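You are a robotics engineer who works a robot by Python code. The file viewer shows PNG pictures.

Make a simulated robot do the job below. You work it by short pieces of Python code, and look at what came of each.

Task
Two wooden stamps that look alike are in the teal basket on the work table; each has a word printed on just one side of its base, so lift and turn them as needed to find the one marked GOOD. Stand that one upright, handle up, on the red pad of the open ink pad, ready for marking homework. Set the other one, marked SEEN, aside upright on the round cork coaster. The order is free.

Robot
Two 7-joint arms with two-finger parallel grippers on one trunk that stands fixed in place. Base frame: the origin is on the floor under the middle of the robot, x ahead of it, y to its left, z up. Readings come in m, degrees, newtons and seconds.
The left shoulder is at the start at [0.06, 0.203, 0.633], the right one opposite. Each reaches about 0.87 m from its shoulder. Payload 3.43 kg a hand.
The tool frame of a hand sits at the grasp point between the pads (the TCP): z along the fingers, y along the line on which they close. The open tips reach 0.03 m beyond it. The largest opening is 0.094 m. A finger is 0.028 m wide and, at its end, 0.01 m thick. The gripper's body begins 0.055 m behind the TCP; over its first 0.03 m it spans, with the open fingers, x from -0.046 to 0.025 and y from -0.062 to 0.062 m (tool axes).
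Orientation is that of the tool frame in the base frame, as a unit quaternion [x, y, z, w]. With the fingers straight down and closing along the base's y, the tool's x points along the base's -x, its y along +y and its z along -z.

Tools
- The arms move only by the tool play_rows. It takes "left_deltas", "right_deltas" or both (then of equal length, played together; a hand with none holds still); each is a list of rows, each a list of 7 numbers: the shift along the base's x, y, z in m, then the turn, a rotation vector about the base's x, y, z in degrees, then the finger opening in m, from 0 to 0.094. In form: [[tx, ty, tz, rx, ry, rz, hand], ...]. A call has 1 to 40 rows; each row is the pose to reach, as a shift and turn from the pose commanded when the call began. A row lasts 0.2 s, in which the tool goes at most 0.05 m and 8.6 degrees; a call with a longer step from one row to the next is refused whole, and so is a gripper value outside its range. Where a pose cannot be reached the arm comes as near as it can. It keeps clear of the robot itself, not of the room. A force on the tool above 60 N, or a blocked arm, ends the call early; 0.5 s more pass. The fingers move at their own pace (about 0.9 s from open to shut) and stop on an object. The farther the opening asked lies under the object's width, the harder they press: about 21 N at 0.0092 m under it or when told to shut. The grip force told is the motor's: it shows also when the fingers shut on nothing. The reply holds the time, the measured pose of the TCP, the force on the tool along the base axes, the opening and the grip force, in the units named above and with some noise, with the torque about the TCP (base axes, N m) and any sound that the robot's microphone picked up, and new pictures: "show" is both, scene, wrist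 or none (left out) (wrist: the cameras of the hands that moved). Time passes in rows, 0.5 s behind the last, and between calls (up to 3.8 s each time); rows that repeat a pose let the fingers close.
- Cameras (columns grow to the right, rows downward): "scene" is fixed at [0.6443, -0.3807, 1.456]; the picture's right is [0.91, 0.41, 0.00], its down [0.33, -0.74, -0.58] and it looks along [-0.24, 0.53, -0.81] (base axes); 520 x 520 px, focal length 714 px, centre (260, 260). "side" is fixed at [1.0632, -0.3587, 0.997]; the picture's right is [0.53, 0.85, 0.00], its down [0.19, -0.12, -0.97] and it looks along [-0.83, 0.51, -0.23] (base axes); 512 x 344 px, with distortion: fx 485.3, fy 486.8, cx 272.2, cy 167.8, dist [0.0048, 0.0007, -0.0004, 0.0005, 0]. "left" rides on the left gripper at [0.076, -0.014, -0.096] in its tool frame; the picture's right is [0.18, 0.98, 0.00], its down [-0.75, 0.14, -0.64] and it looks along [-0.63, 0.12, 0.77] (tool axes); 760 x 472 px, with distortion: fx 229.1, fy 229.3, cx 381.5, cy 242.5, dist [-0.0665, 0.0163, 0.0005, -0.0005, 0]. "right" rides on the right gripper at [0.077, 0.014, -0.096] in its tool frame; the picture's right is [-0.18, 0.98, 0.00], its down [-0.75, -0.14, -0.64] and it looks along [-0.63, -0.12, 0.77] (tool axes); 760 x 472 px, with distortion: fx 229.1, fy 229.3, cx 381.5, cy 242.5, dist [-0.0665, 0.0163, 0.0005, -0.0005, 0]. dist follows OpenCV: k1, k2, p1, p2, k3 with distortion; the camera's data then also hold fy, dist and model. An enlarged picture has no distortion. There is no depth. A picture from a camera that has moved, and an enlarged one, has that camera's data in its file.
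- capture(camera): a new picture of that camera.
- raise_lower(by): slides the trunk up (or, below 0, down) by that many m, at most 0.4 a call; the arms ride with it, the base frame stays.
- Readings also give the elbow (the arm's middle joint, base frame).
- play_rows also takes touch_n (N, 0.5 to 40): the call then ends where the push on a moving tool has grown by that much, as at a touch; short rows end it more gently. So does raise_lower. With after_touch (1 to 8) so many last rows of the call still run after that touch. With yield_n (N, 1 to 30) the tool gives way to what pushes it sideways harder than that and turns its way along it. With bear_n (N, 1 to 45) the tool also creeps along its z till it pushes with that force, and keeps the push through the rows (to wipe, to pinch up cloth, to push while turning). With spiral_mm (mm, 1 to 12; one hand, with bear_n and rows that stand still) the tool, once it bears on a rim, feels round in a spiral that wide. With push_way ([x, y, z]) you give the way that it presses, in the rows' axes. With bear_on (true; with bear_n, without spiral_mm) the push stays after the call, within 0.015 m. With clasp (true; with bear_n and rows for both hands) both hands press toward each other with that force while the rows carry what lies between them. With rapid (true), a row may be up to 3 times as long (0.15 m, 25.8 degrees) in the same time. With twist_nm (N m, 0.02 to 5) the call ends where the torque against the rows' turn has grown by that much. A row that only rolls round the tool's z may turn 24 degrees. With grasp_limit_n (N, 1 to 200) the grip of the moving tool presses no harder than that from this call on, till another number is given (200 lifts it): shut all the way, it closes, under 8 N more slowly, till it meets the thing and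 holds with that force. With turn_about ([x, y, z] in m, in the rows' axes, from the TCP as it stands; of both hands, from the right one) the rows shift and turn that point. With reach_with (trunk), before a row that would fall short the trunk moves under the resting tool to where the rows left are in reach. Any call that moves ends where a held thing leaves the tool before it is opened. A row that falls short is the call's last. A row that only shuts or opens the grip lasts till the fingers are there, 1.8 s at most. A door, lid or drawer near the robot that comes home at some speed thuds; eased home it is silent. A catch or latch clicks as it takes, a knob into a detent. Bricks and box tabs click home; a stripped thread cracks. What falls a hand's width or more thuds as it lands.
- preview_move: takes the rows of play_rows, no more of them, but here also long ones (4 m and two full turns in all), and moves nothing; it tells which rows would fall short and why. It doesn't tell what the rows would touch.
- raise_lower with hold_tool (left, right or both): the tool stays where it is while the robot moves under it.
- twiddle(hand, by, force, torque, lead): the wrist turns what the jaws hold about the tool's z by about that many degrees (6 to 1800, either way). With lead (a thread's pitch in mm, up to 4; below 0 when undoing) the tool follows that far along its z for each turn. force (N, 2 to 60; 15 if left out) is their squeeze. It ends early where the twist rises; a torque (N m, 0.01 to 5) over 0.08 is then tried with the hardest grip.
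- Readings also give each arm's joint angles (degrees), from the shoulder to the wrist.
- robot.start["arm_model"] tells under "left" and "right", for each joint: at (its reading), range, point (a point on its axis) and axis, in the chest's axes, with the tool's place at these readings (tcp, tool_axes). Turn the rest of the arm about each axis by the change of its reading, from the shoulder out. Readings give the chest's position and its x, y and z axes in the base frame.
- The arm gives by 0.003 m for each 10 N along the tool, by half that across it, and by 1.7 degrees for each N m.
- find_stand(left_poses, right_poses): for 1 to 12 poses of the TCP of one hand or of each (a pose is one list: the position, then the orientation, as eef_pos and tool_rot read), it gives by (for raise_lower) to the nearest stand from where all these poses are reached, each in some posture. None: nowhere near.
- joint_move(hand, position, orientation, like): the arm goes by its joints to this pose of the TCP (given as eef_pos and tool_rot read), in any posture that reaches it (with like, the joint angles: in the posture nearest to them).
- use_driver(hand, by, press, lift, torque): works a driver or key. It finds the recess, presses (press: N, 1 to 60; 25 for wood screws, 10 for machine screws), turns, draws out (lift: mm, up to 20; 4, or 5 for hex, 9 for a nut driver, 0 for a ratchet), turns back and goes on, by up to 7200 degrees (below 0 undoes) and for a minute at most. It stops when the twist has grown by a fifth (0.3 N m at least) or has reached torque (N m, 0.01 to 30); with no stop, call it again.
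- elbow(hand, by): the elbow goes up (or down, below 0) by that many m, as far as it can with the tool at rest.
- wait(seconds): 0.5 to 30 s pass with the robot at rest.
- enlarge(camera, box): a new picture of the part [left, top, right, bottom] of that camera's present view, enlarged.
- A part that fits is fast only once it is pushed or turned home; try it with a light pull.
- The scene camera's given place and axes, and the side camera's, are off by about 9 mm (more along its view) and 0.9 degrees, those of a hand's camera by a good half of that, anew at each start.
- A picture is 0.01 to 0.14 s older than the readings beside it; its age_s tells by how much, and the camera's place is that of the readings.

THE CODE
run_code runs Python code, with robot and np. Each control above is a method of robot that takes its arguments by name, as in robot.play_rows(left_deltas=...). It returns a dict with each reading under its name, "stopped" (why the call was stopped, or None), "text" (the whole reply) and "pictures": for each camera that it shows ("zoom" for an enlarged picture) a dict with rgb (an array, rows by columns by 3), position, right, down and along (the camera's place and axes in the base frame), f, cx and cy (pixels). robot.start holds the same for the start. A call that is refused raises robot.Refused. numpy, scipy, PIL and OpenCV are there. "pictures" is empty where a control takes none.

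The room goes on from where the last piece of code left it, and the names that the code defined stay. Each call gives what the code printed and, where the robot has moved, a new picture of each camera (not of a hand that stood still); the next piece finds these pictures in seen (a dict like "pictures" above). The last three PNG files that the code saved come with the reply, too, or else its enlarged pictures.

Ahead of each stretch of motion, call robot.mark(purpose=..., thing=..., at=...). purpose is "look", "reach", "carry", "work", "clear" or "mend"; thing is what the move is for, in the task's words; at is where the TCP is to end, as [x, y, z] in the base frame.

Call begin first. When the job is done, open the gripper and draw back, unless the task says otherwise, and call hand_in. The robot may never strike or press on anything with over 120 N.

Request:
begin()

```text
The code runs in /workdir/runs/start0.
clock: 0.0
left_eef_pos: [0.4094, 0.1902, 0.8849]
left_tool_rot: [0.0, 1.0, 0.0, 0.0]
left_contact_force: [0.1, 0.1, 0.4]
left_torque: [0.01, 0.04, -0.02]
left_gripper_width: 0.0938
left_grasp_force: 0.0
left_joint angles: [-23.0, 7.5, 3.6, 72.6, -19.3, 108.1, 21.8]
left_elbow: [0.1349, 0.2865, 0.9594]
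right_eef_pos: [0.3551, -0.1372, 0.927]
right_tool_rot: [-0.001, 1.0, 0.0, 0.0]
right_contact_force: [-0.3, 0.4, 0.7]
right_torque: [0.01, 0.03, 0.0]
right_gripper_width: 0.0939
right_grasp_force: 0.0
right_joint angles: [-43.0, 6.7, -5.5, 69.6, -16.8, 115.2, 31.8]
right_elbow: [0.1187, -0.2727, 0.9691]
trunk travel left (down, up): [-0.188, 0.062]
chest position: [0.0015, -0.0003, 0.6323]
chest axes: [[1.0, 0.0004, -0.0017], [-0.0004, 1.0, -0.0001], [0.0017, 0.0001, 1.0]]
at 0 s; pictures: scene, right, left, side
```

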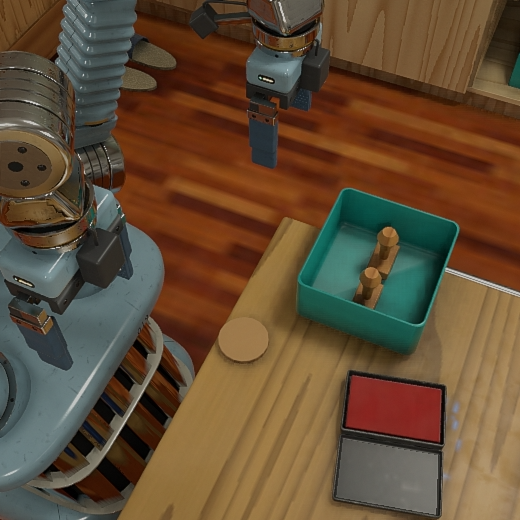

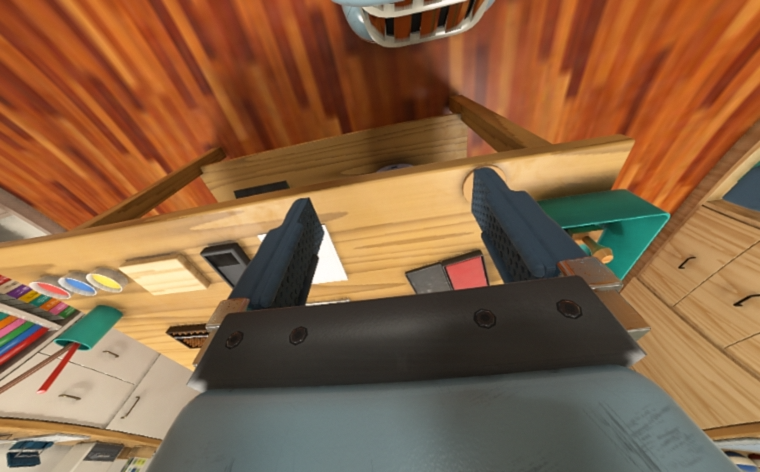

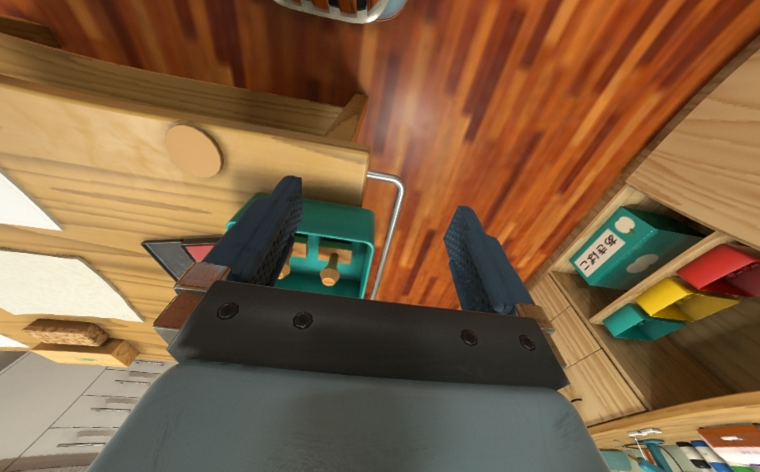

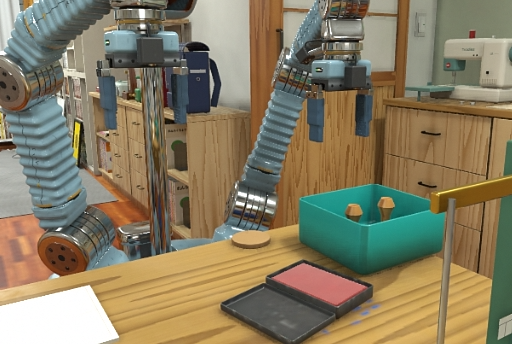

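```python
from PIL import Image
import json
S=robot.start
print(S.keys())
for k,v in S['pictures'].items():
    print(k,{a:(b if a!='rgb' else b.shape) for a,b in v.items()})
print(S['arm_model'])
def zoom(cam,box,name):
    r=robot.enlarge(camera=cam,box=box)
    p=r['pictures']['zoom']
    Image.fromarray(p['rgb']).save(name+'.png')
    print(name,{a:(b if a!='rgb' else b.shape) for a,b in p.items()})
    return p
z1=zoom('scene',[325,215,425,315],'z1')
z2=zoom('side',[325,175,415,245],'z2')
z3=zoom('left',[270,225,370,305],'z3')
```

```text
dict_keys(['stopped', 'text', 'clock', 'left_eef_pos', 'left_tool_rot', 'left_contact_force', 'left_torque', 'left_gripper_width', 'left_grasp_force', 'left_joint angles', 'left_elbow', 'right_eef_pos', 'right_tool_rot', 'right_contact_force', 'right_torque', 'right_gripper_width', 'right_grasp_force', 'right_joint angles', 'right_elbow', 'trunk travel left (down, up)', 'chest position', 'chest axes', 'pictures', 'arm_model'])
scene {'position': array([ 0.6443, -0.3807,  1.456 ]), 'right': array([0.9117, 0.411 , 0.    ]), 'down': array([ 0.3345, -0.742 , -0.581 ]), 'along': array([-0.2388,  0.5296, -0.8139]), 'f': 714.3, 'cx': 260.0, 'cy': 260.0, 'age_s': 0.102, 'rgb': (520, 520, 3)}
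right {'position': array([ 0.2802, -0.1224,  1.0218]), 'right': array([1.835e-01, 9.830e-01, 6.000e-04]), 'down': array([ 0.7533, -0.141 ,  0.6424]), 'along': array([ 0.6316, -0.1175, -0.7664]), 'f': 229.1, 'cx': 381.5, 'cy': 242.5, 'fy': 229.3, 'dist': array([-0.0665,  0.0163,  0.0005, -0.0005,  0.    ]), 'model': 'radial', 'age_s': 0.041, 'rgb': (472, 760, 3)}
left {'position': array([0.3326, 0.1767, 0.9806]), 'right': array([-0.1847,  0.9828,  0.0012]), 'down': array([0.7539, 0.1409, 0.6417]), 'along': array([ 0.6305,  0.1194, -0.767 ]), 'f': 229.1, 'cx': 381.5, 'cy': 242.5, 'fy': 229.3, 'dist': array([-0.0665,  0.0163,  0.0005, -0.0005,  0.    ]), 'model': 'radial', 'age_s': 0.032, 'rgb': (472, 760, 3)}
side {'position': array([ 1.0632, -0.3587,  0.997 ]), 'right': array([0.5263, 0.8503, 0.    ]), 'down': array([ 0.1935, -0.1198, -0.9738]), 'along': array([-0.828 ,  0.5125, -0.2275]), 'f': 485.3, 'cx': 272.2, 'cy': 167.8, 'fy': 486.8, 'dist': array([ 0.0048,  0.0007, -0.0004,  0.0005,  0.    ]), 'model': 'radial', 'age_s': 0.099, 'rgb': (344, 512, 3)}
{'left': {'at': [-22.98, 7.51, 3.55, 72.65, -19.34, 108.08, 21.84], 'range': [[-129.0, 129.0], [-84.0, 118.0], [-147.0, 147.0], [2.0, 147.0], [-164.0, 164.0], [-115.0, 115.0], [-172.0, 172.0]], 'point': [[0.0592, 0.1472, -0.1509], [0.0589, 0.2027, 0.0012], [0.0711, 0.2328, 0.0989], [0.132, 0.2861, 0.328], [0.2159, 0.2655, 0.3925], [0.4059, 0.1894, 0.4598], [0.406, 0.1894, 0.3898]], 'axis': [[-0.0016, 0.3428, 0.9394], [0.391, 0.8649, -0.3149], [-0.1187, -0.2919, -0.9491], [0.4468, 0.8379, -0.3136], [-0.8818, 0.3532, -0.3126], [0.3715, 0.9284, 0.0011], [-0.0026, -0.0001, 1.0]], 'slides': [False, False, False, False, False, False, False], 'tcp': [0.4064, 0.1894, 0.2548], 'tool_axes': [[-1.0, -0.0004, -0.0026], [-0.0004, 1.0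, 0.0001], [0.0026, 0.0001, -1.0]]}, 'right': {'at': [-43.02, 6.71, -5.46, 69.6, -16.84, 115.19, 31.79], 'range': [[-129.0, 129.0], [-84.0, 118.0], [-147.0, 147.0], [2.0, 147.0], [-164.0, 164.0], [-115.0, 115.0], [-172.0, 172.0]], 'point': [[0.0592, -0.1474, -0.1509], [0.0589, -0.2029, 0.0011], [0.0675, -0.2303, 0.1], [0.1164, -0.2719, 0.3344], [0.1871, -0.2404, 0.4094], [0.3524, -0.1376, 0.5016], [0.3526, -0.1375, 0.4316]], 'axis': [[0.0016, 0.343, -0.9393], [-0.6827, 0.6868, 0.2496], [0.0838, -0.2658, 0.9604], [-0.6105, 0.748, 0.2603], [0.7674, 0.4773, 0.4282], [-0.5275, 0.8495, -0.0015], [0.0032, 0.0002, -1.0]], 'slides': [False, False, False, False, False, False, False], 'tcp': [0.353, -0.1375, 0.2966], 'tool_axes': [[-1.0, -0.0008, -0.0032], [-0.0008, 1.0, 0.0002], [0.0032, 0.0002, -1.0]]}}
z1 {'position': array([ 0.6443, -0.3807,  1.456 ]), 'right': array([0.9117, 0.411 , 0.    ]), 'down': array([ 0.3345, -0.742 , -0.581 ]), 'along': array([-0.2388,  0.5296, -0.8139]), 'f': 3714.6, 'cx': -338.0, 'cy': 234.0, 'age_s': 0.102, 'rgb': (520, 520, 3)}
z2 {'position': array([ 1.0632, -0.3587,  0.997 ]), 'right': array([0.5263, 0.8503, 0.    ]), 'down': array([ 0.1935, -0.1198, -0.9738]), 'along': array([-0.828 ,  0.5125, -0.2275]), 'f': 2402.1, 'cx': -228.0, 'cy': -35.5, 'age_s': 0.099, 'rgb': (346, 512, 3)}
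z3 {'position': array([0.3326, 0.1767, 0.9806]), 'right': array([-0.1847,  0.9828,  0.0012]), 'down': array([0.7539, 0.1409, 0.6417]), 'along': array([ 0.6305,  0.1194, -0.767 ]), 'f': 1331.3, 'cx': 743.5, 'cy': 103.0, 'age_s': 0.032, 'rgb': (473, 760, 3)}
at 0 s; pictures: z1.png, z2.png, z3.png
```

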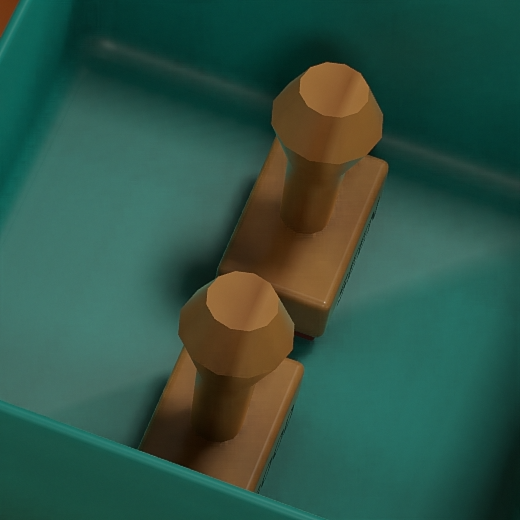

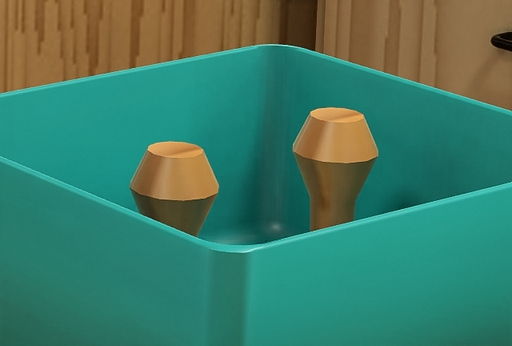

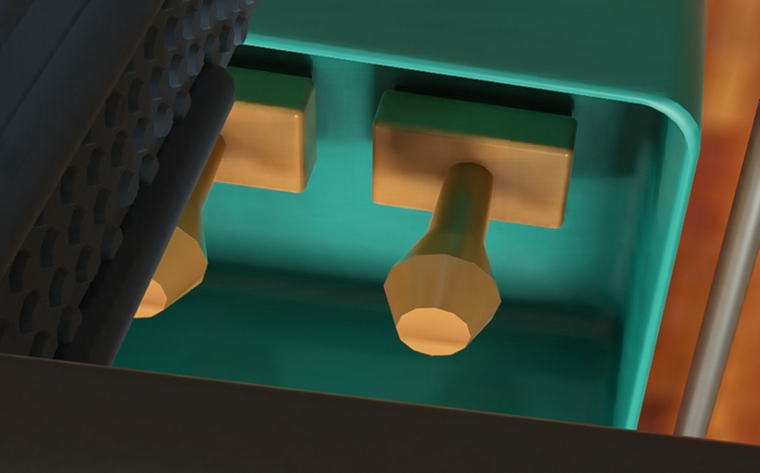

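```python
import cv2
def ray(p,u,v):
    fx=p['f'];fy=p.get('fy',fx)
    if 'dist' in p and p['dist'] is not None:
        K=np.array([[fx,0,p['cx']],[0,fy,p['cy']],[0,0,1]])
        x,y=cv2.undistortPoints(np.array([[[u,v]]],float),K,np.array(p['dist'],float))[0,0]
    else:
        x=(u-p['cx'])/fx;y=(v-p['cy'])/fy
    d=x*np.array(p['right'])+y*np.array(p['down'])+np.array(p['along'])
    return np.array(p['position']),d/np.linalg.norm(d)
def tri(*obs):
    A=np.zeros((3,3));b=np.zeros(3);R=[]
    for o in obs:
        c,d=ray(*o);M=np.eye(3)-np.outer(d,d);A+=M;b+=M@c;R.append((c,M))
    X=np.linalg.solve(A,b)
    return X.round(4),[round(float(np.linalg.norm(M@(X-c))),4) for c,M in R]
def onz(p,u,v,z):
    c,d=ray(p,u,v);return (c+d*(z-c[2])/d[2]).round(4)
def proj(p,X):
    d=np.array(X)-p['position'];x=d@p['right']/(d@p['along']);y=d@p['down']/(d@p['along'])
    if 'dist' in p:
        k1,k2,p1,p2,k3=p['dist'];r2=x*x+y*y;s=1+k1*r2+k2*r2*r2
        x,y=x*s+2*p1*x*y+p2*(r2+2*x*x),y*s+p1*(r2+2*y*y)+2*p2*x*y
    return np.array([p['cx']+p['f']*x,p['cy']+p.get('fy',p['f'])*y])
print('far top',tri((z1,334,89),(z2,337,114),(z3,433,331)),tri((z1,334,89),(z2,337,114)),tri((z1,334,89),(z3,433,331)),tri((z2,337,114),(z3,433,331)))
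print('near top',tri((z1,242,301),(z2,175,150)))
z4=zoom('scene',[205,300,285,380],'z4')
z5=zoom('scene',[320,360,480,520],'z5')
z6=zoom('side',[210,215,390,344],'z6')
```

```text
far top (array([0.5679, 0.1506, 0.7895]), [0.0035, 0.0034, 0.0016]) (array([0.5702, 0.1469, 0.7926]), [0.0028, 0.0028]) (array([0.5702, 0.1525, 0.7874]), [0.0015, 0.0015]) (array([0.5643, 0.151 , 0.7897]), [0.0013, 0.0013])
near top (array([0.5703, 0.0838, 0.7919]), [0.0028, 0.0028])
z4 {'position': array([ 0.6443, -0.3807,  1.456 ]), 'right': array([0.9117, 0.411 , 0.    ]), 'down': array([ 0.3345, -0.742 , -0.581 ]), 'along': array([-0.2388,  0.5296, -0.8139]), 'f': 4643.2, 'cx': 357.5, 'cy': -260.0, 'age_s': 0.102, 'rgb': (520, 520, 3)}
z5 {'position': array([ 0.6443, -0.3807,  1.456 ]), 'right': array([0.9117, 0.411 , 0.    ]), 'down': array([ 0.3345, -0.742 , -0.581 ]), 'along': array([-0.2388,  0.5296, -0.8139]), 'f': 2321.6, 'cx': -195.0, 'cy': -325.0, 'age_s': 0.102, 'rgb': (520, 520, 3)}
z6 {'position': array([ 1.0632, -0.3587,  0.997 ]), 'right': array([0.5263, 0.8503, 0.    ]), 'down': array([ 0.1935, -0.1198, -0.9738]), 'along': array([-0.828 ,  0.5125, -0.2275]), 'f': 1304.3, 'cx': 181.4, 'cy': -126.5, 'age_s': 0.099, 'rgb': (346, 512, 3)}
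at 0 s; pictures: z4.png, z5.png, z6.png
```

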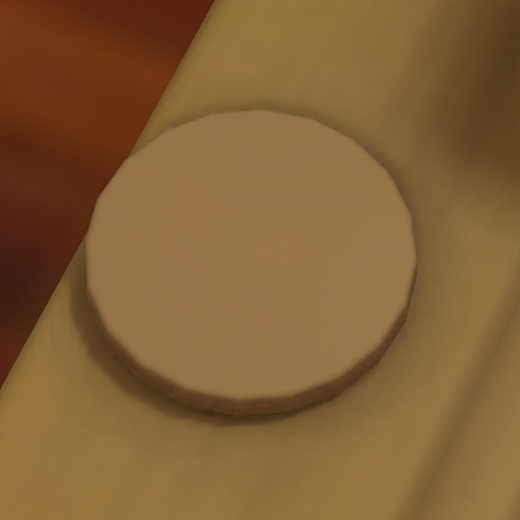

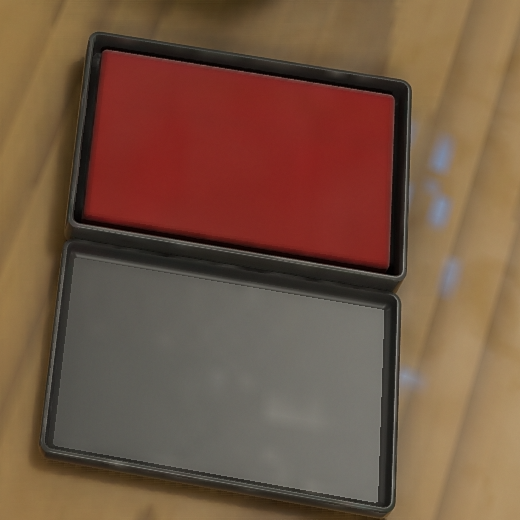

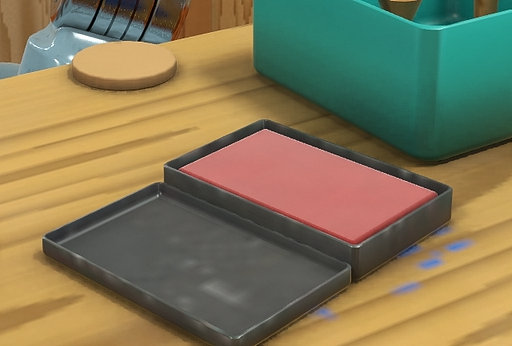

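```python
z7=zoom('scene',[285,175,475,365],'z7')
z8=zoom('left',[130,100,290,300],'z8')
z9=zoom('right',[390,150,690,330],'z9')
```

```text
z7 {'position': array([ 0.6443, -0.3807,  1.456 ]), 'right': array([0.9117, 0.411 , 0.    ]), 'down': array([ 0.3345, -0.742 , -0.581 ]), 'along': array([-0.2388,  0.5296, -0.8139]), 'f': 1955.0, 'cx': -68.4, 'cy': 232.6, 'age_s': 0.102, 'rgb': (520, 520, 3)}
z8 {'position': array([0.3326, 0.1767, 0.9806]), 'right': array([-0.1847,  0.9828,  0.0012]), 'down': array([0.7539, 0.1409, 0.6417]), 'along': array([ 0.6305,  0.1194, -0.767 ]), 'f': 506.6, 'cx': 779.9, 'cy': 337.7, 'age_s': 0.032, 'rgb': (473, 760, 3)}
z9 {'position': array([ 0.2802, -0.1224,  1.0218]), 'right': array([1.835e-01, 9.830e-01, 6.000e-04]), 'down': array([ 0.7533, -0.141 ,  0.6424]), 'along': array([ 0.6316, -0.1175, -0.7664]), 'f': 538.7, 'cx': -20.1, 'cy': 243.2, 'age_s': 0.041, 'rgb': (473, 760, 3)}
at 0 s; pictures: z7.png, z8.png, z9.png
```

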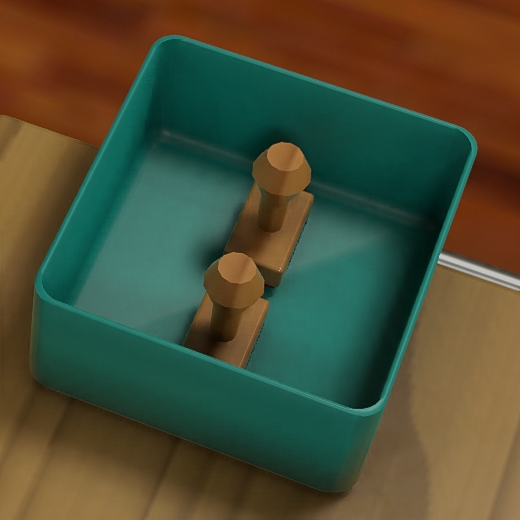

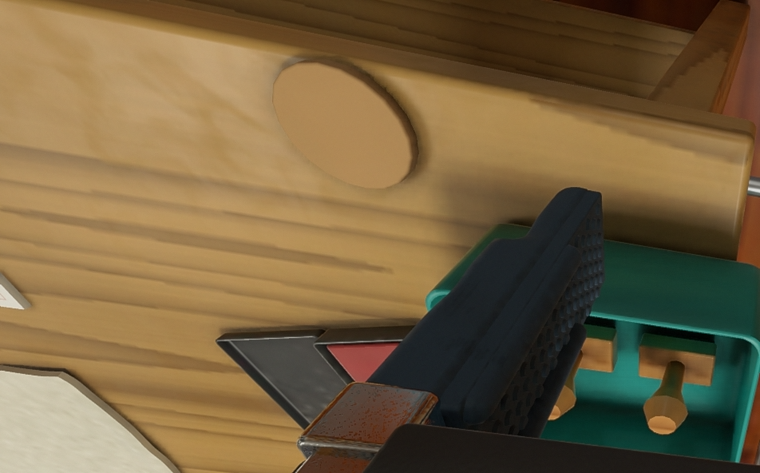

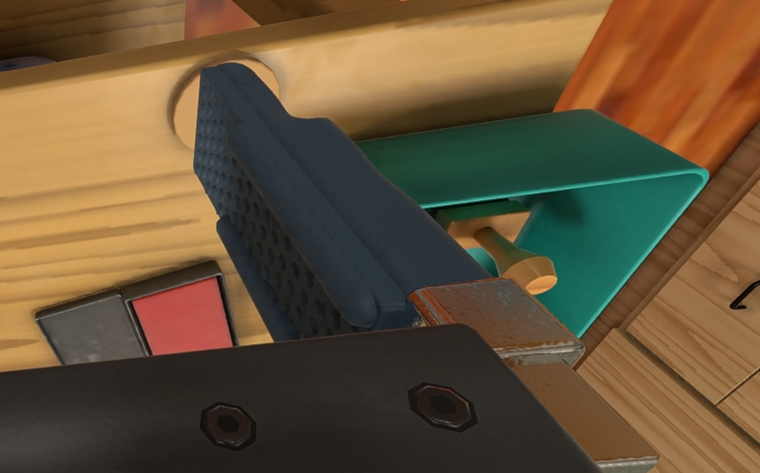

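```python
z10=zoom('scene',[230,70,340,180],'z10')
z11=zoom('side',[290,75,395,150],'z11')
z12=zoom('side',[285,170,455,285],'z12')
```

```text
z10 {'position': array([ 0.6443, -0.3807,  1.456 ]), 'right': array([0.9117, 0.411 , 0.    ]), 'down': array([ 0.3345, -0.742 , -0.581 ]), 'along': array([-0.2388,  0.5296, -0.8139]), 'f': 3376.9, 'cx': 141.8, 'cy': 898.2, 'age_s': 0.102, 'rgb': (520, 520, 3)}
z11 {'position': array([ 1.0632, -0.3587,  0.997 ]), 'right': array([0.5263, 0.8503, 0.    ]), 'down': array([ 0.1935, -0.1198, -0.9738]), 'along': array([-0.828 ,  0.5125, -0.2275]), 'f': 2243.6, 'cx': -68.9, 'cy': 427.3, 'age_s': 0.099, 'rgb': (346, 512, 3)}
z12 {'position': array([ 1.0632, -0.3587,  0.997 ]), 'right': array([0.5263, 0.8503, 0.    ]), 'down': array([ 0.1935, -0.1198, -0.9738]), 'along': array([-0.828 ,  0.5125, -0.2275]), 'f': 1463.0, 'cx': -38.6, 'cy': -6.7, 'age_s': 0.099, 'rgb': (346, 512, 3)}
at 0 s; pictures: z10.png, z11.png, z12.png
```

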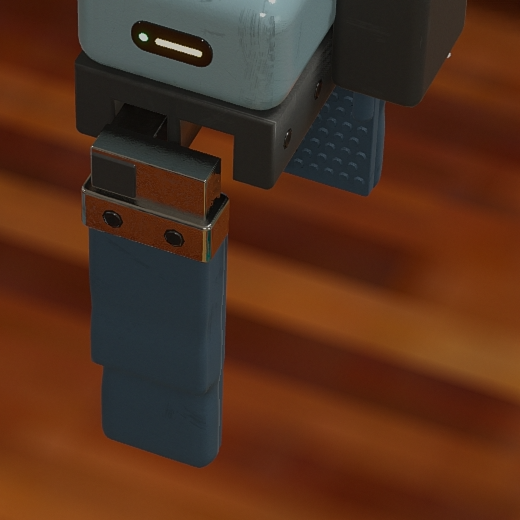

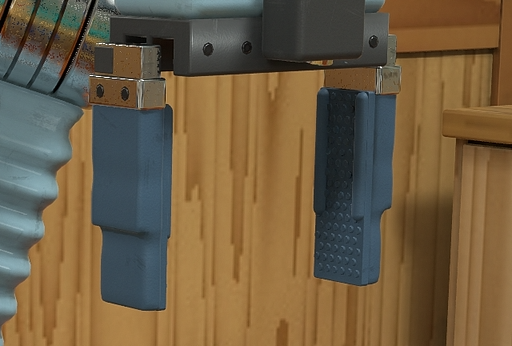

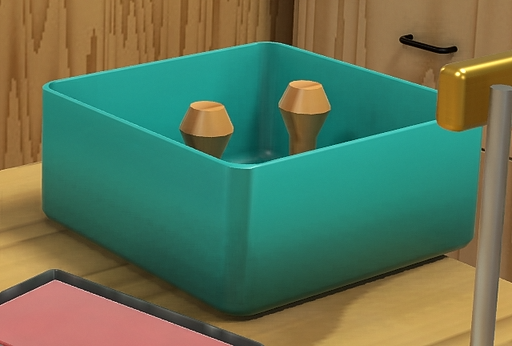

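```python
from scipy.optimize import least_squares
from scipy.spatial.transform import Rotation as Rot
camid={}
for p in (z1,z4,z5,z7,z10): p['cam']='scene'
for p in (z2,z6,z11,z12): p['cam']='side'
for p in (z3,z8): p['cam']='left'
z9['cam']='right'
cams=['scene','side','left','right']
def corr(p,c):
    # correction in the camera's own axes
    q=dict(p);A=np.stack([p['right'],p['down'],p['along']],1)
    q['position']=p['position']+A@c[:3]
    B=A@Rot.from_rotvec(c[3:]).as_matrix()
    q['right'],q['down'],q['along']=B.T
    return q
obs={
'far':[(z1,334,89),(z2,337,114),(z3,433,331),(z9,541,285)],
'near':[(z1,242,301),(z2,175,150)],
'coaster':[(z4,251,254),(z6,124,60),(z8,343,125)],
'A':[(z5,102,50),(z6,266,129),(z9,216,277)],
'B':[(z5,394,95),(z6,437,192)],
'C':[(z5,388,268),(z6,356,241)],
'D':[(z5,84,217),(z6,181,167),(z8,328,346),(z9,132,302)],
'lid':[(z5,44,448),(z6,44,237),(z8,218,339),(z9,37,316)],
'f1':[(z1,217,270),(z3,374,122)],
'f2':[(z1,327,307),(z3,374,204)],
'f3':[(z1,388,162),(z3,563,228)],
}
known=[((0.4094,0.1333,0.8549),(z10,156,453)),((0.4234,0.2371,0.8549),(z10,371,197)),((0.4094,0.1333,0.8549),(z11,122,306)),((0.4094,0.2371,0.8549),(z11,337.5,282))]
def solve(obs,known):
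    names=list(obs)
    x0=np.concatenate([np.zeros(24)]+[tri(*obs[n])[0] for n in names])
    def res(x):
        C={c:x[6*i:6*i+6] for i,c in enumerate(cams)};r=[]
        for c in cams:
            s=1 if c in('scene','side') else .55
            r+=list(C[c][:3]/(np.array([.005,.005,.008])*s))+list(C[c][3:]/(np.radians(.55)*s))
        def e(X,o,sg):
            c,d=ray(corr(o[0],C[o[0]['cam']]),o[1],o[2]);v=X-c
            return list((v-d*(v@d))/sg)
        P={n:x[24+3*i:27+3*i] for i,n in enumerate(names)}
        for n in names:
            for o in obs[n]: r+=e(P[n],o,.0007)
        for X,o in known: r+=e(np.array(X),o,.0012)
        for g in (['far','near'],['A','B','C','D'],['f1','f2','f3']):
            m=np.mean([P[n][2] for n in g]); r+=[(P[n][2]-m)/.0005 for n in g]
        return np.array(r)
    s=least_squares(res,x0,x_scale=0.001)
    cov=np.linalg.inv(s.jac.T@s.jac);sd=np.sqrt(np.diag(cov))
    C={c:s.x[6*i:6*i+6] for i,c in enumerate(cams)};P={n:s.x[24+3*i:27+3*i] for i,n in enumerate(names)}
    print('cost',s.cost)
    for c in cams: print(c,C[c][:3].round(4),np.degrees(C[c][3:]).round(2))
    for i,n in enumerate(names): print(n,P[n].round(4),sd[24+3*i:27+3*i].round(4))
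    return C,P
C,P=solve(obs,known)
cc=lambda p:corr(p,C[p['cam']])
print('rim corners',tri((cc(z7),372,412),(cc(z12),240,166)),tri((cc(z7),38,293),(cc(z12),44,87)),tri((cc(z7),168,37),(cc(z12),268,42)))
print('rim far',onz(cc(z7),473,135,0.79))
print('basket bottom',tri((cc(z7),343,490),(cc(z12),243,317)))
# knob profile from the side camera
for nm,pts in {'far':[(293,151),(378,155),(310,114),(364,116),(310,200),(355,202)],'near':[(130,188),(219,190)]}.items():
    for u,v in pts:
        c,d=ray(cc(z2),u,v);n=(P[nm]-c)*[1,1,0];X=c+d*((P[nm]-c)@n)/(d@n)
        print(nm,(u,v),'r',np.linalg.norm((X-P[nm])[:2]).round(4),'z',X[2].round(4))
print([onz(cc(z4),u,v,P['coaster'][2]) for u,v in [(86,250),(416,258),(255,110),(247,399)]])
```

```text
cost 14.008386039853235
scene [-0.0036 -0.0017  0.0041] [ 0.16 -0.17 -0.01]
side [0.0003 0.0039 0.0006] [ 0.4   0.21 -0.16]
left [ 0.0006 -0.0002  0.0043] [ 0.04 -0.06 -0.14]
right [-0.0023  0.0011  0.0069] [-0.14 -0.39 -0.16]
far [0.5634 0.1538 0.79  ] [0.0012 0.0014 0.0012]
near [0.5637 0.0902 0.7896] [0.0013 0.0014 0.0013]
coaster [ 0.4509 -0.0142  0.725 ] [0.0014 0.0014 0.0016]
A [ 0.5827 -0.0094  0.7319] [0.0016 0.0015 0.0017]
B [0.6779 0.0147 0.7321] [0.0019 0.0018 0.0017]
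C [ 0.6934 -0.0444  0.7321] [0.002  0.0018 0.0017]
D [ 0.5982 -0.0685  0.7319] [0.0017 0.0016 0.0017]
lid [ 0.6116 -0.1427  0.7244] [0.0019 0.0019 0.0019]
f1 [0.55   0.1303 0.7418] [0.0013 0.0014 0.0017]
f2 [0.5768 0.1307 0.7418] [0.0014 0.0015 0.0017]
f3 [0.5767 0.1771 0.7418] [0.0014 0.0015 0.0017]
rim corners (array([0.6343, 0.047 , 0.7889]), [0.0005, 0.0005]) (array([0.4931, 0.0462, 0.7876]), [0.0002, 0.0002]) (array([0.4937, 0.1959, 0.7907]), [0.0005, 0.0005])
rim far [0.6338 0.1985 0.79  ]
basket bottom (array([0.6344, 0.0512, 0.7194]), [0.0009, 0.0009])
far (293, 151) r 0.012 z 0.7776
far (378, 155) r 0.013 z 0.7783
far (310, 114) r 0.0076 z 0.7896
far (364, 116) r 0.0083 z 0.7901
far (310, 200) r 0.0062 z 0.7625
far (355, 202) r 0.0071 z 0.763
near (130, 188) r 0.0124 z 0.7769
near (219, 190) r 0.0129 z 0.7778
[array([ 0.4242, -0.0253,  0.725 ]), array([ 0.4787, -0.0025,  0.725 ]), array([0.4394, 0.0136, 0.725 ]), array([ 0.4631, -0.0404,  0.725 ])]
at 0 s; pictures: none, as the robot has not moved
```

```python
from scipy.interpolate import CubicSpline, PchipInterpolator
cmd={'pos':np.array(S['left_eef_pos'],float),'yaw':0.0,'w':0.094}
def rows_for(via,yaw=None,w=None,speed=0.13,hold=0,nmin=3):
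    # smooth path through the via points, eased at both ends
    pts=np.array([cmd['pos']]+[np.array(v,float) for v in via])
    L=np.r_[0,np.cumsum(np.linalg.norm(np.diff(pts,axis=0),axis=1))]
    f=PchipInterpolator(L,pts)
    yaw=cmd['yaw'] if yaw is None else yaw; w=cmd['w'] if w is None else w
    n=max(nmin,int(np.ceil(L[-1]/speed/0.2)),int(np.ceil(abs(yaw-cmd['yaw'])/5)))
    R=[]
    for i in range(1,n+1):
        t=i/n;s=t*t*(3-2*t)
        R.append([float(a) for a in list(f(s*L[-1])-cmd['pos'])+[0,0,(yaw-cmd['yaw'])*s,cmd['w']+(w-cmd['w'])*s]])
    return R+[R[-1]]*hold,pts[-1],yaw,w
def show(r):
    print({k:r.get(k) for k in ['stopped','clock','left_eef_pos','left_tool_rot','left_contact_force','left_torque','left_gripper_width','left_grasp_force','left_joint angles','chest position']})
def go(via,yaw=None,w=None,speed=0.13,hold=0,**kw):
    R,e,yaw,w=rows_for(via,yaw,w,speed,hold)
    r=robot.play_rows(left_deltas=R,**kw)
    cmd.update(pos=e if not r['stopped'] else np.array(r['left_eef_pos']),yaw=yaw,w=w)
    show(r);return r
pad=np.mean([P[k] for k in 'ABCD'],0);print('pad',pad)
# check the reach of the whole job first
tg=[([.5634,.1538,.84],0),([.5634,.1538,.792],0),([.5634,.1538,.89],0),([pad[0],pad[1],.88],14),([pad[0],pad[1],.80],14),([.5637,.09,.88],0),([.451,-.014,.88],0),([.451,-.014,.795],0)]
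print(robot.preview_move(left_deltas=[[float(a) for a in list(np.array(p)-cmd['pos'])+[0,0,y,.042]] for p,y in tg])['text'])
robot.mark(purpose='reach',thing='first wooden stamp in the teal basket',at=[.5634,.1538,.835])
r=go([[.525,.163,.866],[.5634,.1538,.835]],w=0.042)
a1=zoom('left',[290,130,470,330],'a1');a1['cam']='left'
a2=zoom('side',[330,130,450,230],'a2');a2['cam']='side'
a3=zoom('scene',[325,160,455,290],'a3');a3['cam']='scene'
```

```text
pad [ 0.6380495  -0.02690367  0.73202391]
left hand would fall short: row 3, 4, 5, 6, 7 (row 3: joint 6 at its end (1 is at the shoulder); short by 0.038 m and 0.0 degrees; another posture of the arm reaches the last pose; with reach_with the robot looks for a place from which the rows are in reach)
{'stopped': None, 'clock': 2.3, 'left_eef_pos': [0.5647, 0.1551, 0.8352], 'left_tool_rot': [0.0, 1.0, -0.001, 0.0], 'left_contact_force': [0.2, 0.4, -0.7], 'left_torque': [0.0, 0.01, 0.0], 'left_gripper_width': 0.0416, 'left_grasp_force': 0.1, 'left_joint angles': [-19.5, 37.7, 2.0, 36.9, -21.2, 111.3, 14.4], 'chest position': [0.0019, -0.0005, 0.6323]}
a1 {'position': array([0.4877, 0.1416, 0.931 ]), 'right': array([-0.1815,  0.9834, -0.0034]), 'down': array([0.7543, 0.1415, 0.6411]), 'along': array([ 0.6309,  0.1138, -0.7674]), 'f': 529.8, 'cx': 383.3, 'cy': 266.6, 'age_s': 0.023, 'rgb': (473, 760, 3)}
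a2 {'position': array([ 1.0632, -0.3587,  0.997 ]), 'right': array([0.5263, 0.8503, 0.    ]), 'down': array([ 0.1935, -0.1198, -0.9738]), 'along': array([-0.828 ,  0.5125, -0.2275]), 'f': 1682.6, 'cx': -152.1, 'cy': 130.5, 'age_s': 0.056, 'rgb': (346, 512, 3)}
a3 {'position': array([ 0.6443, -0.3807,  1.456 ]), 'right': array([0.9117, 0.411 , 0.    ]), 'down': array([ 0.3345, -0.742 , -0.581 ]), 'along': array([-0.2388,  0.5296, -0.8139]), 'f': 2857.4, 'cx': -260.0, 'cy': 400.0, 'age_s': 0.059, 'rgb': (520, 520, 3)}
at 2 s; pictures: scene, left, side, a1.png, a2.png, a3.png
```

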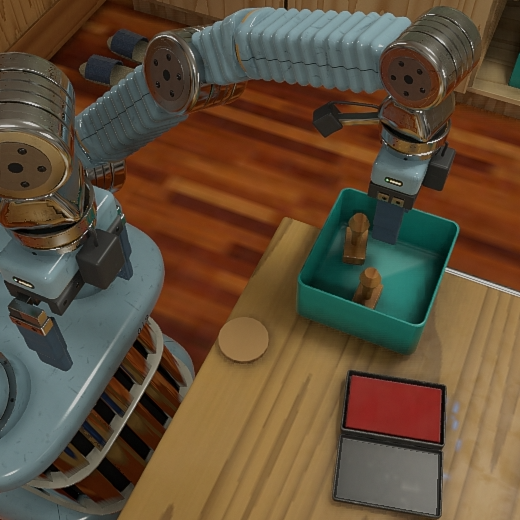

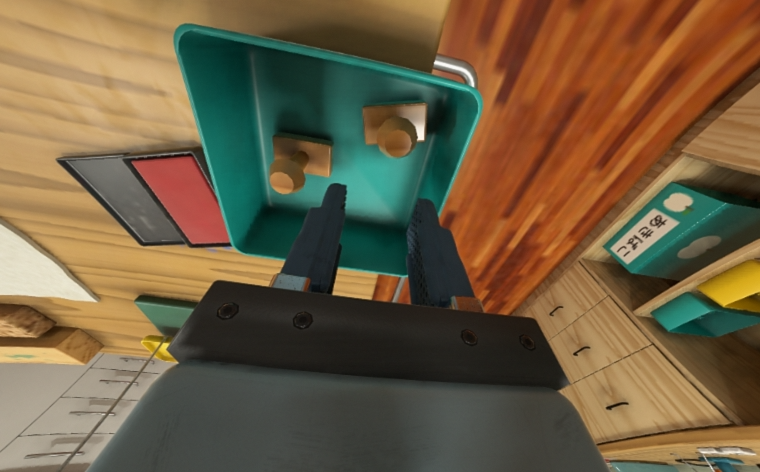

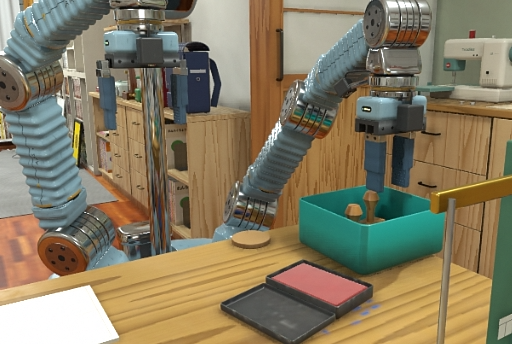

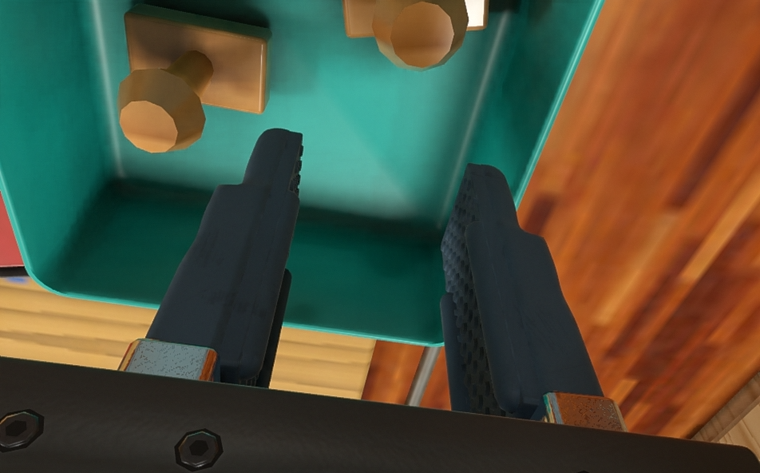

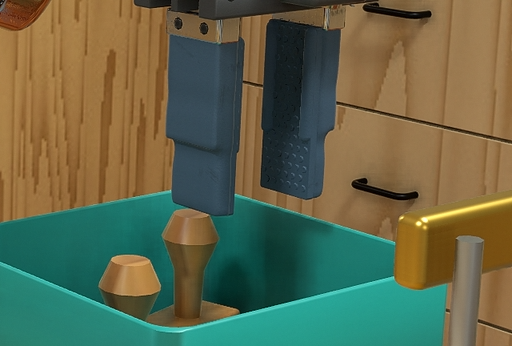

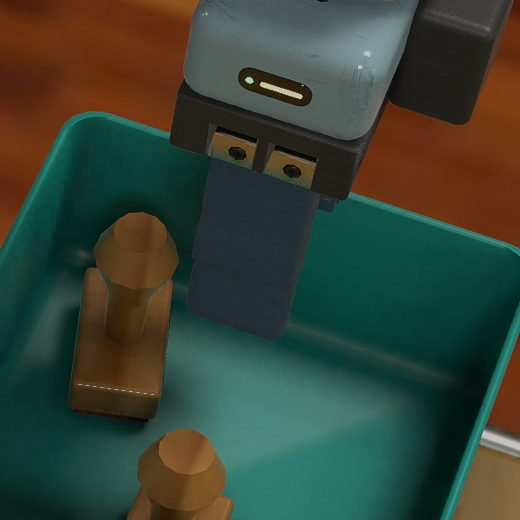

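```python
b1=zoom('left',[345,85,445,170],'b1');b1['cam']='left'
b2=zoom('side',[325,175,415,245],'b2');b2['cam']='side'
b3=zoom('scene',[315,200,425,310],'b3');b3['cam']='scene'
print(r['text'])
print(tri((cc(a1),422,34),(cc(a2),190,213),(cc(a3),139,234)))
print(tri((cc(a1),148,126),(cc(a2),130,260),(cc(a3),185,452)))
```

```text
b1 {'position': array([0.4877, 0.1416, 0.931 ]), 'right': array([-0.1815,  0.9834, -0.0034]), 'down': array([0.7543, 0.1415, 0.6411]), 'along': array([ 0.6309,  0.1138, -0.7674]), 'f': 1202.0, 'cx': 306.0, 'cy': 855.2, 'age_s': 0.023, 'rgb': (473, 760, 3)}
b2 {'position': array([ 1.0632, -0.3587,  0.997 ]), 'right': array([0.5263, 0.8503, 0.    ]), 'down': array([ 0.1935, -0.1198, -0.9738]), 'along': array([-0.828 ,  0.5125, -0.2275]), 'f': 2402.1, 'cx': -228.0, 'cy': -35.5, 'age_s': 0.056, 'rgb': (346, 512, 3)}
b3 {'position': array([ 0.6443, -0.3807,  1.456 ]), 'right': array([0.9117, 0.411 , 0.    ]), 'down': array([ 0.3345, -0.742 , -0.581 ]), 'along': array([-0.2388,  0.5296, -0.8139]), 'f': 3376.9, 'cx': -260.0, 'cy': 283.6, 'age_s': 0.059, 'rgb': (520, 520, 3)}
clock: 2.3
left_eef_pos: [0.5647, 0.1551, 0.8352]
left_tool_rot: [0.0, 1.0, -0.001, 0.0]
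left_contact_force: [0.2, 0.4, -0.7]
left_torque: [0.0, 0.01, 0.0]
left_gripper_width: 0.0416
left_grasp_force: 0.1
left_joint angles: [-19.5, 37.7, 2.0, 36.9, -21.2, 111.3, 14.4]
left_elbow: [0.2842, 0.2123, 0.8948]
right_eef_pos: [0.3563, -0.1383, 0.9274]
right_tool_rot: [-0.001, 1.0, 0.0, -0.001]
right_contact_force: [0.2, 0.5, -0.1]
right_torque: [-0.01, 0.01, -0.01]
right_gripper_width: 0.0939
right_grasp_force: 0.1
right_joint angles: [-43.0, 6.6, -5.4, 69.7, -16.8, 115.2, 31.8]
right_elbow: [0.1187, -0.2727, 0.9691]
left joints allow a turn about the tool's z of: [190.0, -170.0]
trunk travel left (down, up): [-0.188, 0.062]
chest position: [0.0019, -0.0005, 0.6323]
chest axes: [[1.0, -0.0001, -0.0023], [0.0001, 1.0, 0.0001], [0.0023, -0.0001, 1.0]]
(array([0.5262, 0.1582, 0.791 ]), [0.0012, 0.0005, 0.0012])
(array([0.5643, 0.0895, 0.7902]), [0.0009, 0.0006, 0.0009])
at 2 s; pictures: b1.png, b2.png, b3.png
```

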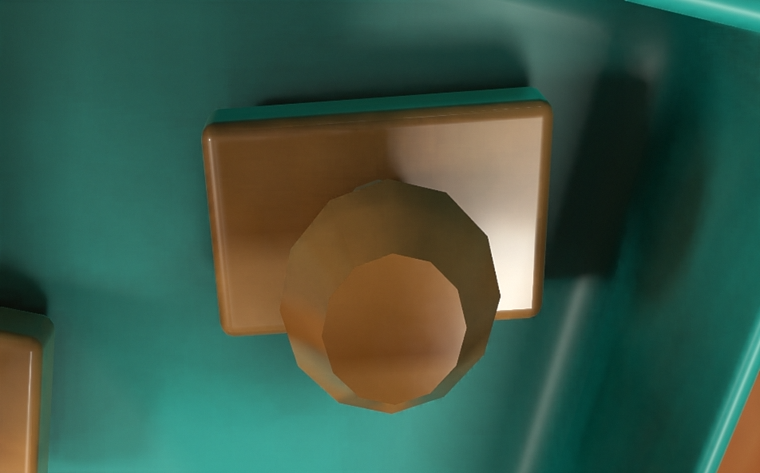

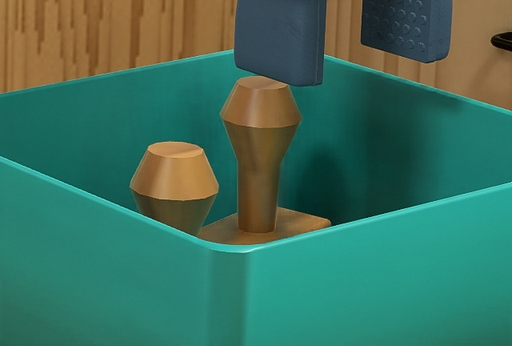

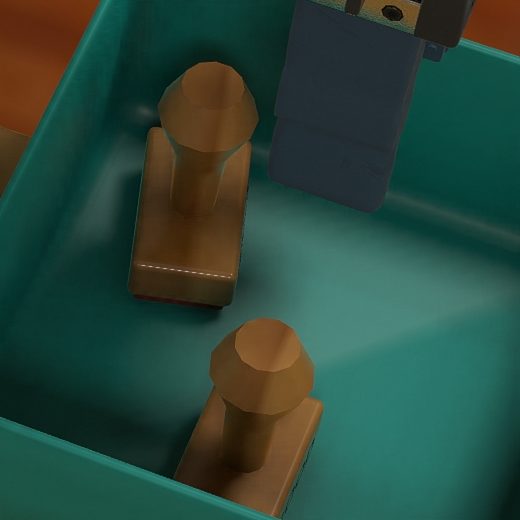

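```python
obs['far2']=[(b1,395,328),(b2,262,82),(b3,210,86)]
obs['near']+=[(a1,148,126)]
obs['g1']=[(b1,204,127),(b3,131,264)]
obs['g2']=[(b1,222,337),(b3,237,278)]
known+=[((0.5647,0.1551-0.0208-0.010,0.8052),(a3,232,327)),((0.5647,0.1551-0.0208-0.010,0.8052),(a2,194,210)),((0.5647,0.1551+0.0208,0.8052),(a2,283,193))]
C,P=solve(obs,known)
zb=P['f1'][2]
q=[onz(cc(b1),u,v,zb) for u,v in [(203,126),(552,98),(541,318),(222,338)]]
print(q,np.mean(q,0))
e=(q[1]-q[0])+(q[2]-q[3]);print('yaw',np.degrees(np.arctan2(-e[0],e[1])))
L=dict(seen['left']);L['cam']='left'
print('rim',[onz(cc(L),u,v,0.789) for u,v in [(480,105),(452,185),(412,268),(330,57),(460,84),(180,45),(232,245),(330,268)]])
# knob vertices
for u,v in [(392,179),(446,192),(487,235),(500,293),(485,355),(445,397),(391,413),(338,402),(297,363)]:
    X=onz(cc(b1),u,v,0.778)-P['far2'];print(round(np.degrees(np.arctan2(X[1],X[0]))),round(np.hypot(X[0],X[1]),4),end='; ')
print()
for z in (.85,.86,.87,.88,.89):
    print(z,robot.preview_move(left_deltas=[[float(a) for a in list(np.array(p)-cmd['pos'])+[0,0,y,.042]] for p,y in [([.526,.158,.792],0),([.526,.158,z],0)]])['text'])
def quat(yaw): return list((Rot.from_euler('z',yaw,degrees=True)*Rot.from_quat([0,1,0,0])).as_quat())
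print(robot.find_stand(left_poses=[[.526,.158,.89]+quat(0),[.564,.09,.89]+quat(0),[.638,-.027,.88]+quat(0),[.451,-.014,.88]+quat(0),[.451,-.014,.79]+quat(0),[.638,-.027,.80]+quat(14)])['text'])
```

```text
cost 16.832081256832943
scene [-0.0042 -0.0012 -0.0004] [ 0.13 -0.12  0.06]
side [-0.0001  0.0048 -0.0039] [ 0.43  0.19 -0.13]
left [ 0.0013 -0.0012  0.0023] [-0.06  0.   -0.22]
right [-0.0035  0.0011  0.0058] [-0.15 -0.46 -0.17]
far [0.5643 0.1539 0.7892] [0.001  0.0011 0.0009]
near [0.5647 0.0894 0.7891] [0.0009 0.0011 0.0009]
coaster [ 0.4508 -0.0152  0.7239] [0.0011 0.0012 0.0013]
A [ 0.5837 -0.0104  0.731 ] [0.0011 0.0013 0.0013]
B [0.6795 0.0136 0.7312] [0.0013 0.0015 0.0013]
C [ 0.695  -0.0458  0.7312] [0.0014 0.0015 0.0013]
D [ 0.5992 -0.0699  0.731 ] [0.0012 0.0013 0.0013]
lid [ 0.6127 -0.1446  0.7235] [0.0014 0.0015 0.0015]
f1 [0.5509 0.1305 0.7402] [0.001  0.0012 0.0012]
f2 [0.578  0.1309 0.7403] [0.0011 0.0012 0.0012]
f3 [0.5779 0.1778 0.7401] [0.0011 0.0012 0.0012]
far2 [0.5258 0.1593 0.7897] [0.0009 0.0011 0.001 ]
g1 [0.5186 0.1335 0.7412] [0.001  0.0012 0.0019]
g2 [0.5452 0.1399 0.742 ] [0.001  0.0012 0.0018]
[array([0.5191, 0.1335, 0.7402]), array([0.5072, 0.1789, 0.7402]), array([0.5342, 0.186 , 0.7402]), array([0.5459, 0.1399, 0.7402])] [0.5266   0.159575 0.7402  ]
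yaw 14.462718549981084
rim [array([0.4977, 0.1981, 0.789 ]), array([0.5454, 0.2003, 0.789 ]), array([0.6264, 0.1953, 0.789 ]), array([0.4921, 0.1175, 0.789 ]), array([0.4909, 0.1837, 0.789 ]), array([0.4993, 0.0457, 0.789 ]), array([0.6288, 0.0429, 0.789 ]), array([0.6402, 0.1246, 0.789 ])]
-167 0.0121; 163 0.0122; 132 0.0125; 102 0.0128; 70 0.0135; 42 0.0138; 13 0.0138; -15 0.0138; -44 0.0135; 
0.85 every row is in reach
0.86 every row is in reach
0.87 every row is in reach
0.88 every row is in reach
0.89 left hand would fall short: row 2 (row 2: joint 6 at its end (1 is at the shoulder); short by 0.011 m and 0.0 degrees; the last pose is in reach with the trunk moved by 0.05 m; with reach_with the robot looks for a place from which the rows are in reach)
by: None
at 2 s; pictures: scene, side
```

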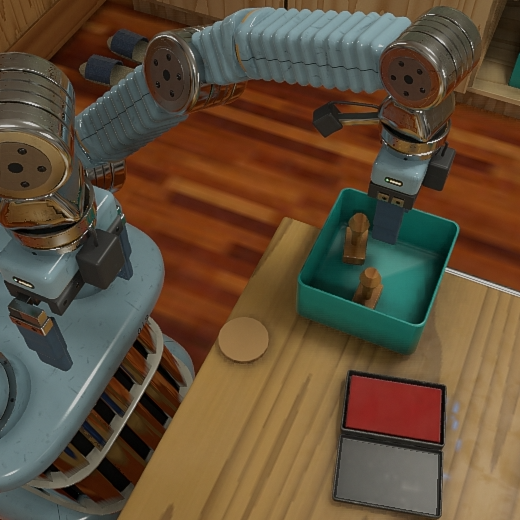

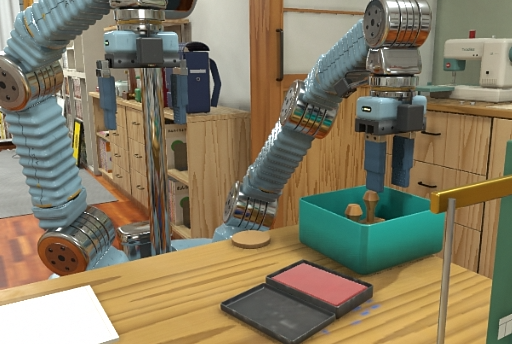

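```python
def pv(tg,dz=0):
    return robot.preview_move(left_deltas=[[float(a) for a in list(np.array(p)-cmd['pos']-[0,0,dz])+[0,0,y-cmd['yaw'],.042]] for p,y in tg])['text']
for dz in (0,0.055):
  for nm,xy in [('far',[.526,.159]),('near',[.565,.089]),('rim',[.585,.02]),('pad',[.639,-.028]),('coaster',[.451,-.015])]:
    out=[]
    for z in (.80,.82,.84,.86,.875,.89,.91):
        t=pv([(xy+[z],0)],dz);out.append((z,'ok' if 'every row' in t else t[t.find('(')+7:t.find('(')+22]))
    print(dz,nm,out)
```

```text
0 far [(0.8, 'ok'), (0.82, 'ok'), (0.84, 'ok'), (0.86, 'ok'), (0.875, 'ok'), (0.89, ' joint 6 at its'), (0.91, ' joint 6 at its')]
0 near [(0.8, 'ok'), (0.82, 'ok'), (0.84, 'ok'), (0.86, ' joint 6 at its'), (0.875, ' joint 6 at its'), (0.89, ' joint 6 at its'), (0.91, ' joint 6 at its')]
0 rim [(0.8, ' joint 6 at its'), (0.82, ' joint 6 at its'), (0.84, ' joint 6 at its'), (0.86, ' joint 6 at its'), (0.875, ' joint 6 at its'), (0.89, ' joint 6 at its'), (0.91, ' joint 6 at its')]
0 pad [(0.8, ' joint 6 at its'), (0.82, ' joint 6 at its'), (0.84, ' joint 6 at its'), (0.86, ' joint 6 at its'), (0.875, ' joint 6 at its'), (0.89, ' joint 6 at its'), (0.91, ' joint 6 at its')]
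0 coaster [(0.8, 'ok'), (0.82, 'ok'), (0.84, 'ok'), (0.86, 'ok'), (0.875, 'ok'), (0.89, 'ok'), (0.91, ' joint 6 at its')]
0.055 far [(0.8, 'ok'), (0.82, 'ok'), (0.84, 'ok'), (0.86, 'ok'), (0.875, 'ok'), (0.89, 'ok'), (0.91, 'ok')]
0.055 near [(0.8, 'ok'), (0.82, 'ok'), (0.84, 'ok'), (0.86, 'ok'), (0.875, 'ok'), (0.89, 'ok'), (0.91, ' joint 6 at its')]
0.055 rim [(0.8, 'ok'), (0.82, 'ok'), (0.84, 'ok'), (0.86, ' joint 6 at its'), (0.875, ' joint 6 at its'), (0.89, ' joint 6 at its'), (0.91, ' joint 6 at its')]
0.055 pad [(0.8, ' joint 6 at its'), (0.82, ' joint 6 at its'), (0.84, ' joint 6 at its'), (0.86, ' joint 6 at its'), (0.875, ' joint 6 at its'), (0.89, ' joint 6 at its'), (0.91, ' joint 6 at its')]
0.055 coaster [(0.8, 'ok'), (0.82, 'ok'), (0.84, 'ok'), (0.86, 'ok'), (0.875, 'ok'), (0.89, 'ok'), (0.91, 'ok')]
at 2 s; pictures: scene, side
```

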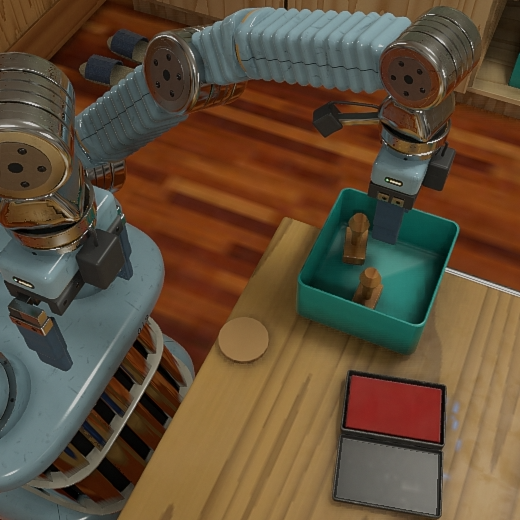

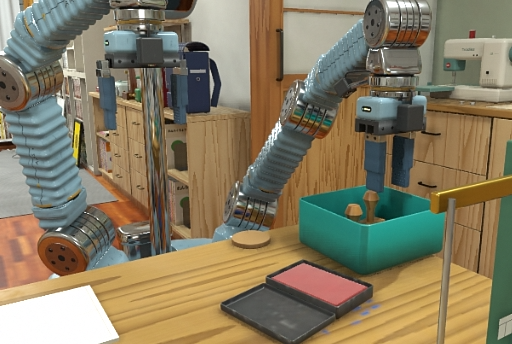

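```python
cmd['pitch']=0.0
def RR(yaw,pitch): return Rot.from_euler('z',yaw,degrees=True)*Rot.from_euler('y',-pitch,degrees=True)
def drow(p,yaw,pitch,w):
    return [float(a) for a in list(np.array(p)-cmd['pos'])+list((RR(yaw,pitch)*RR(cmd['yaw'],cmd['pitch']).inv()).as_rotvec(degrees=True))+[w]]
def pv(tg,pitch): return robot.preview_move(left_deltas=[drow(p,y,pitch,.03) for p,y in tg])['text']
for pitch in (20,25,30):
    print(pitch)
    print(' far>pad',pv([([.52,.159,.791],0),([.52,.159,.885],0),([.60,.0,.885],0),([.633,-.028,.86],0),([.633,-.028,.80],0)],pitch))
    print(' near>pad',pv([([.559,.091,.791],-15),([.559,.091,.885],-15),([.60,.0,.885],0),([.633,-.028,.86],0),([.633,-.028,.80],0)],pitch))
    for y in (0,-20,-35,-50):
        print(' far>coaster',y,pv([([.52,.159,.791],0),([.52,.159,.885],0),([.447,-.012,.875],y),([.447,-.012,.83],y),([.447,-.012,.79],y)],pitch))
```

```text
20
 far>pad left hand would fall short: row 3, 4, 5 (row 3: the arm is stretched; short by 0.022 m and 0.0 degrees; another posture of the arm reaches the last pose; with reach_with the robot looks for a place from which the rows are in reach)
 near>pad left hand would fall short: row 3, 4, 5 (row 3: the arm is stretched; short by 0.022 m and 3.0 degrees; another posture of the arm reaches the last pose; with reach_with the robot looks for a place from which the rows are in reach)
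 far>coaster 0 every row is in reach
 far>coaster -20 every row is in reach
 far>coaster -35 every row is in reach
 far>coaster -50 every row is in reach
25
 far>pad left hand would fall short: row 4 (row 4: the arm is stretched; short by 0.038 m and 0.0 degrees; another posture of the arm reaches the last pose; with reach_with the robot looks for a place from which the rows are in reach)
 near>pad left hand would fall short: row 4 (row 4: the arm is stretched; short by 0.038 m and 0.0 degrees; another posture of the arm reaches the last pose; with reach_with the robot looks for a place from which the rows are in reach)
 far>coaster 0 every row is in reach
 far>coaster -20 every row is in reach
 far>coaster -35 every row is in reach
 far>coaster -50 every row is in reach
30
 far>pad every row is in reach
 near>pad every row is in reach
 far>coaster 0 every row is in reach
 far>coaster -20 every row is in reach
 far>coaster -35 every row is in reach
 far>coaster -50 every row is in reach
at 2 s; pictures: scene, side
```

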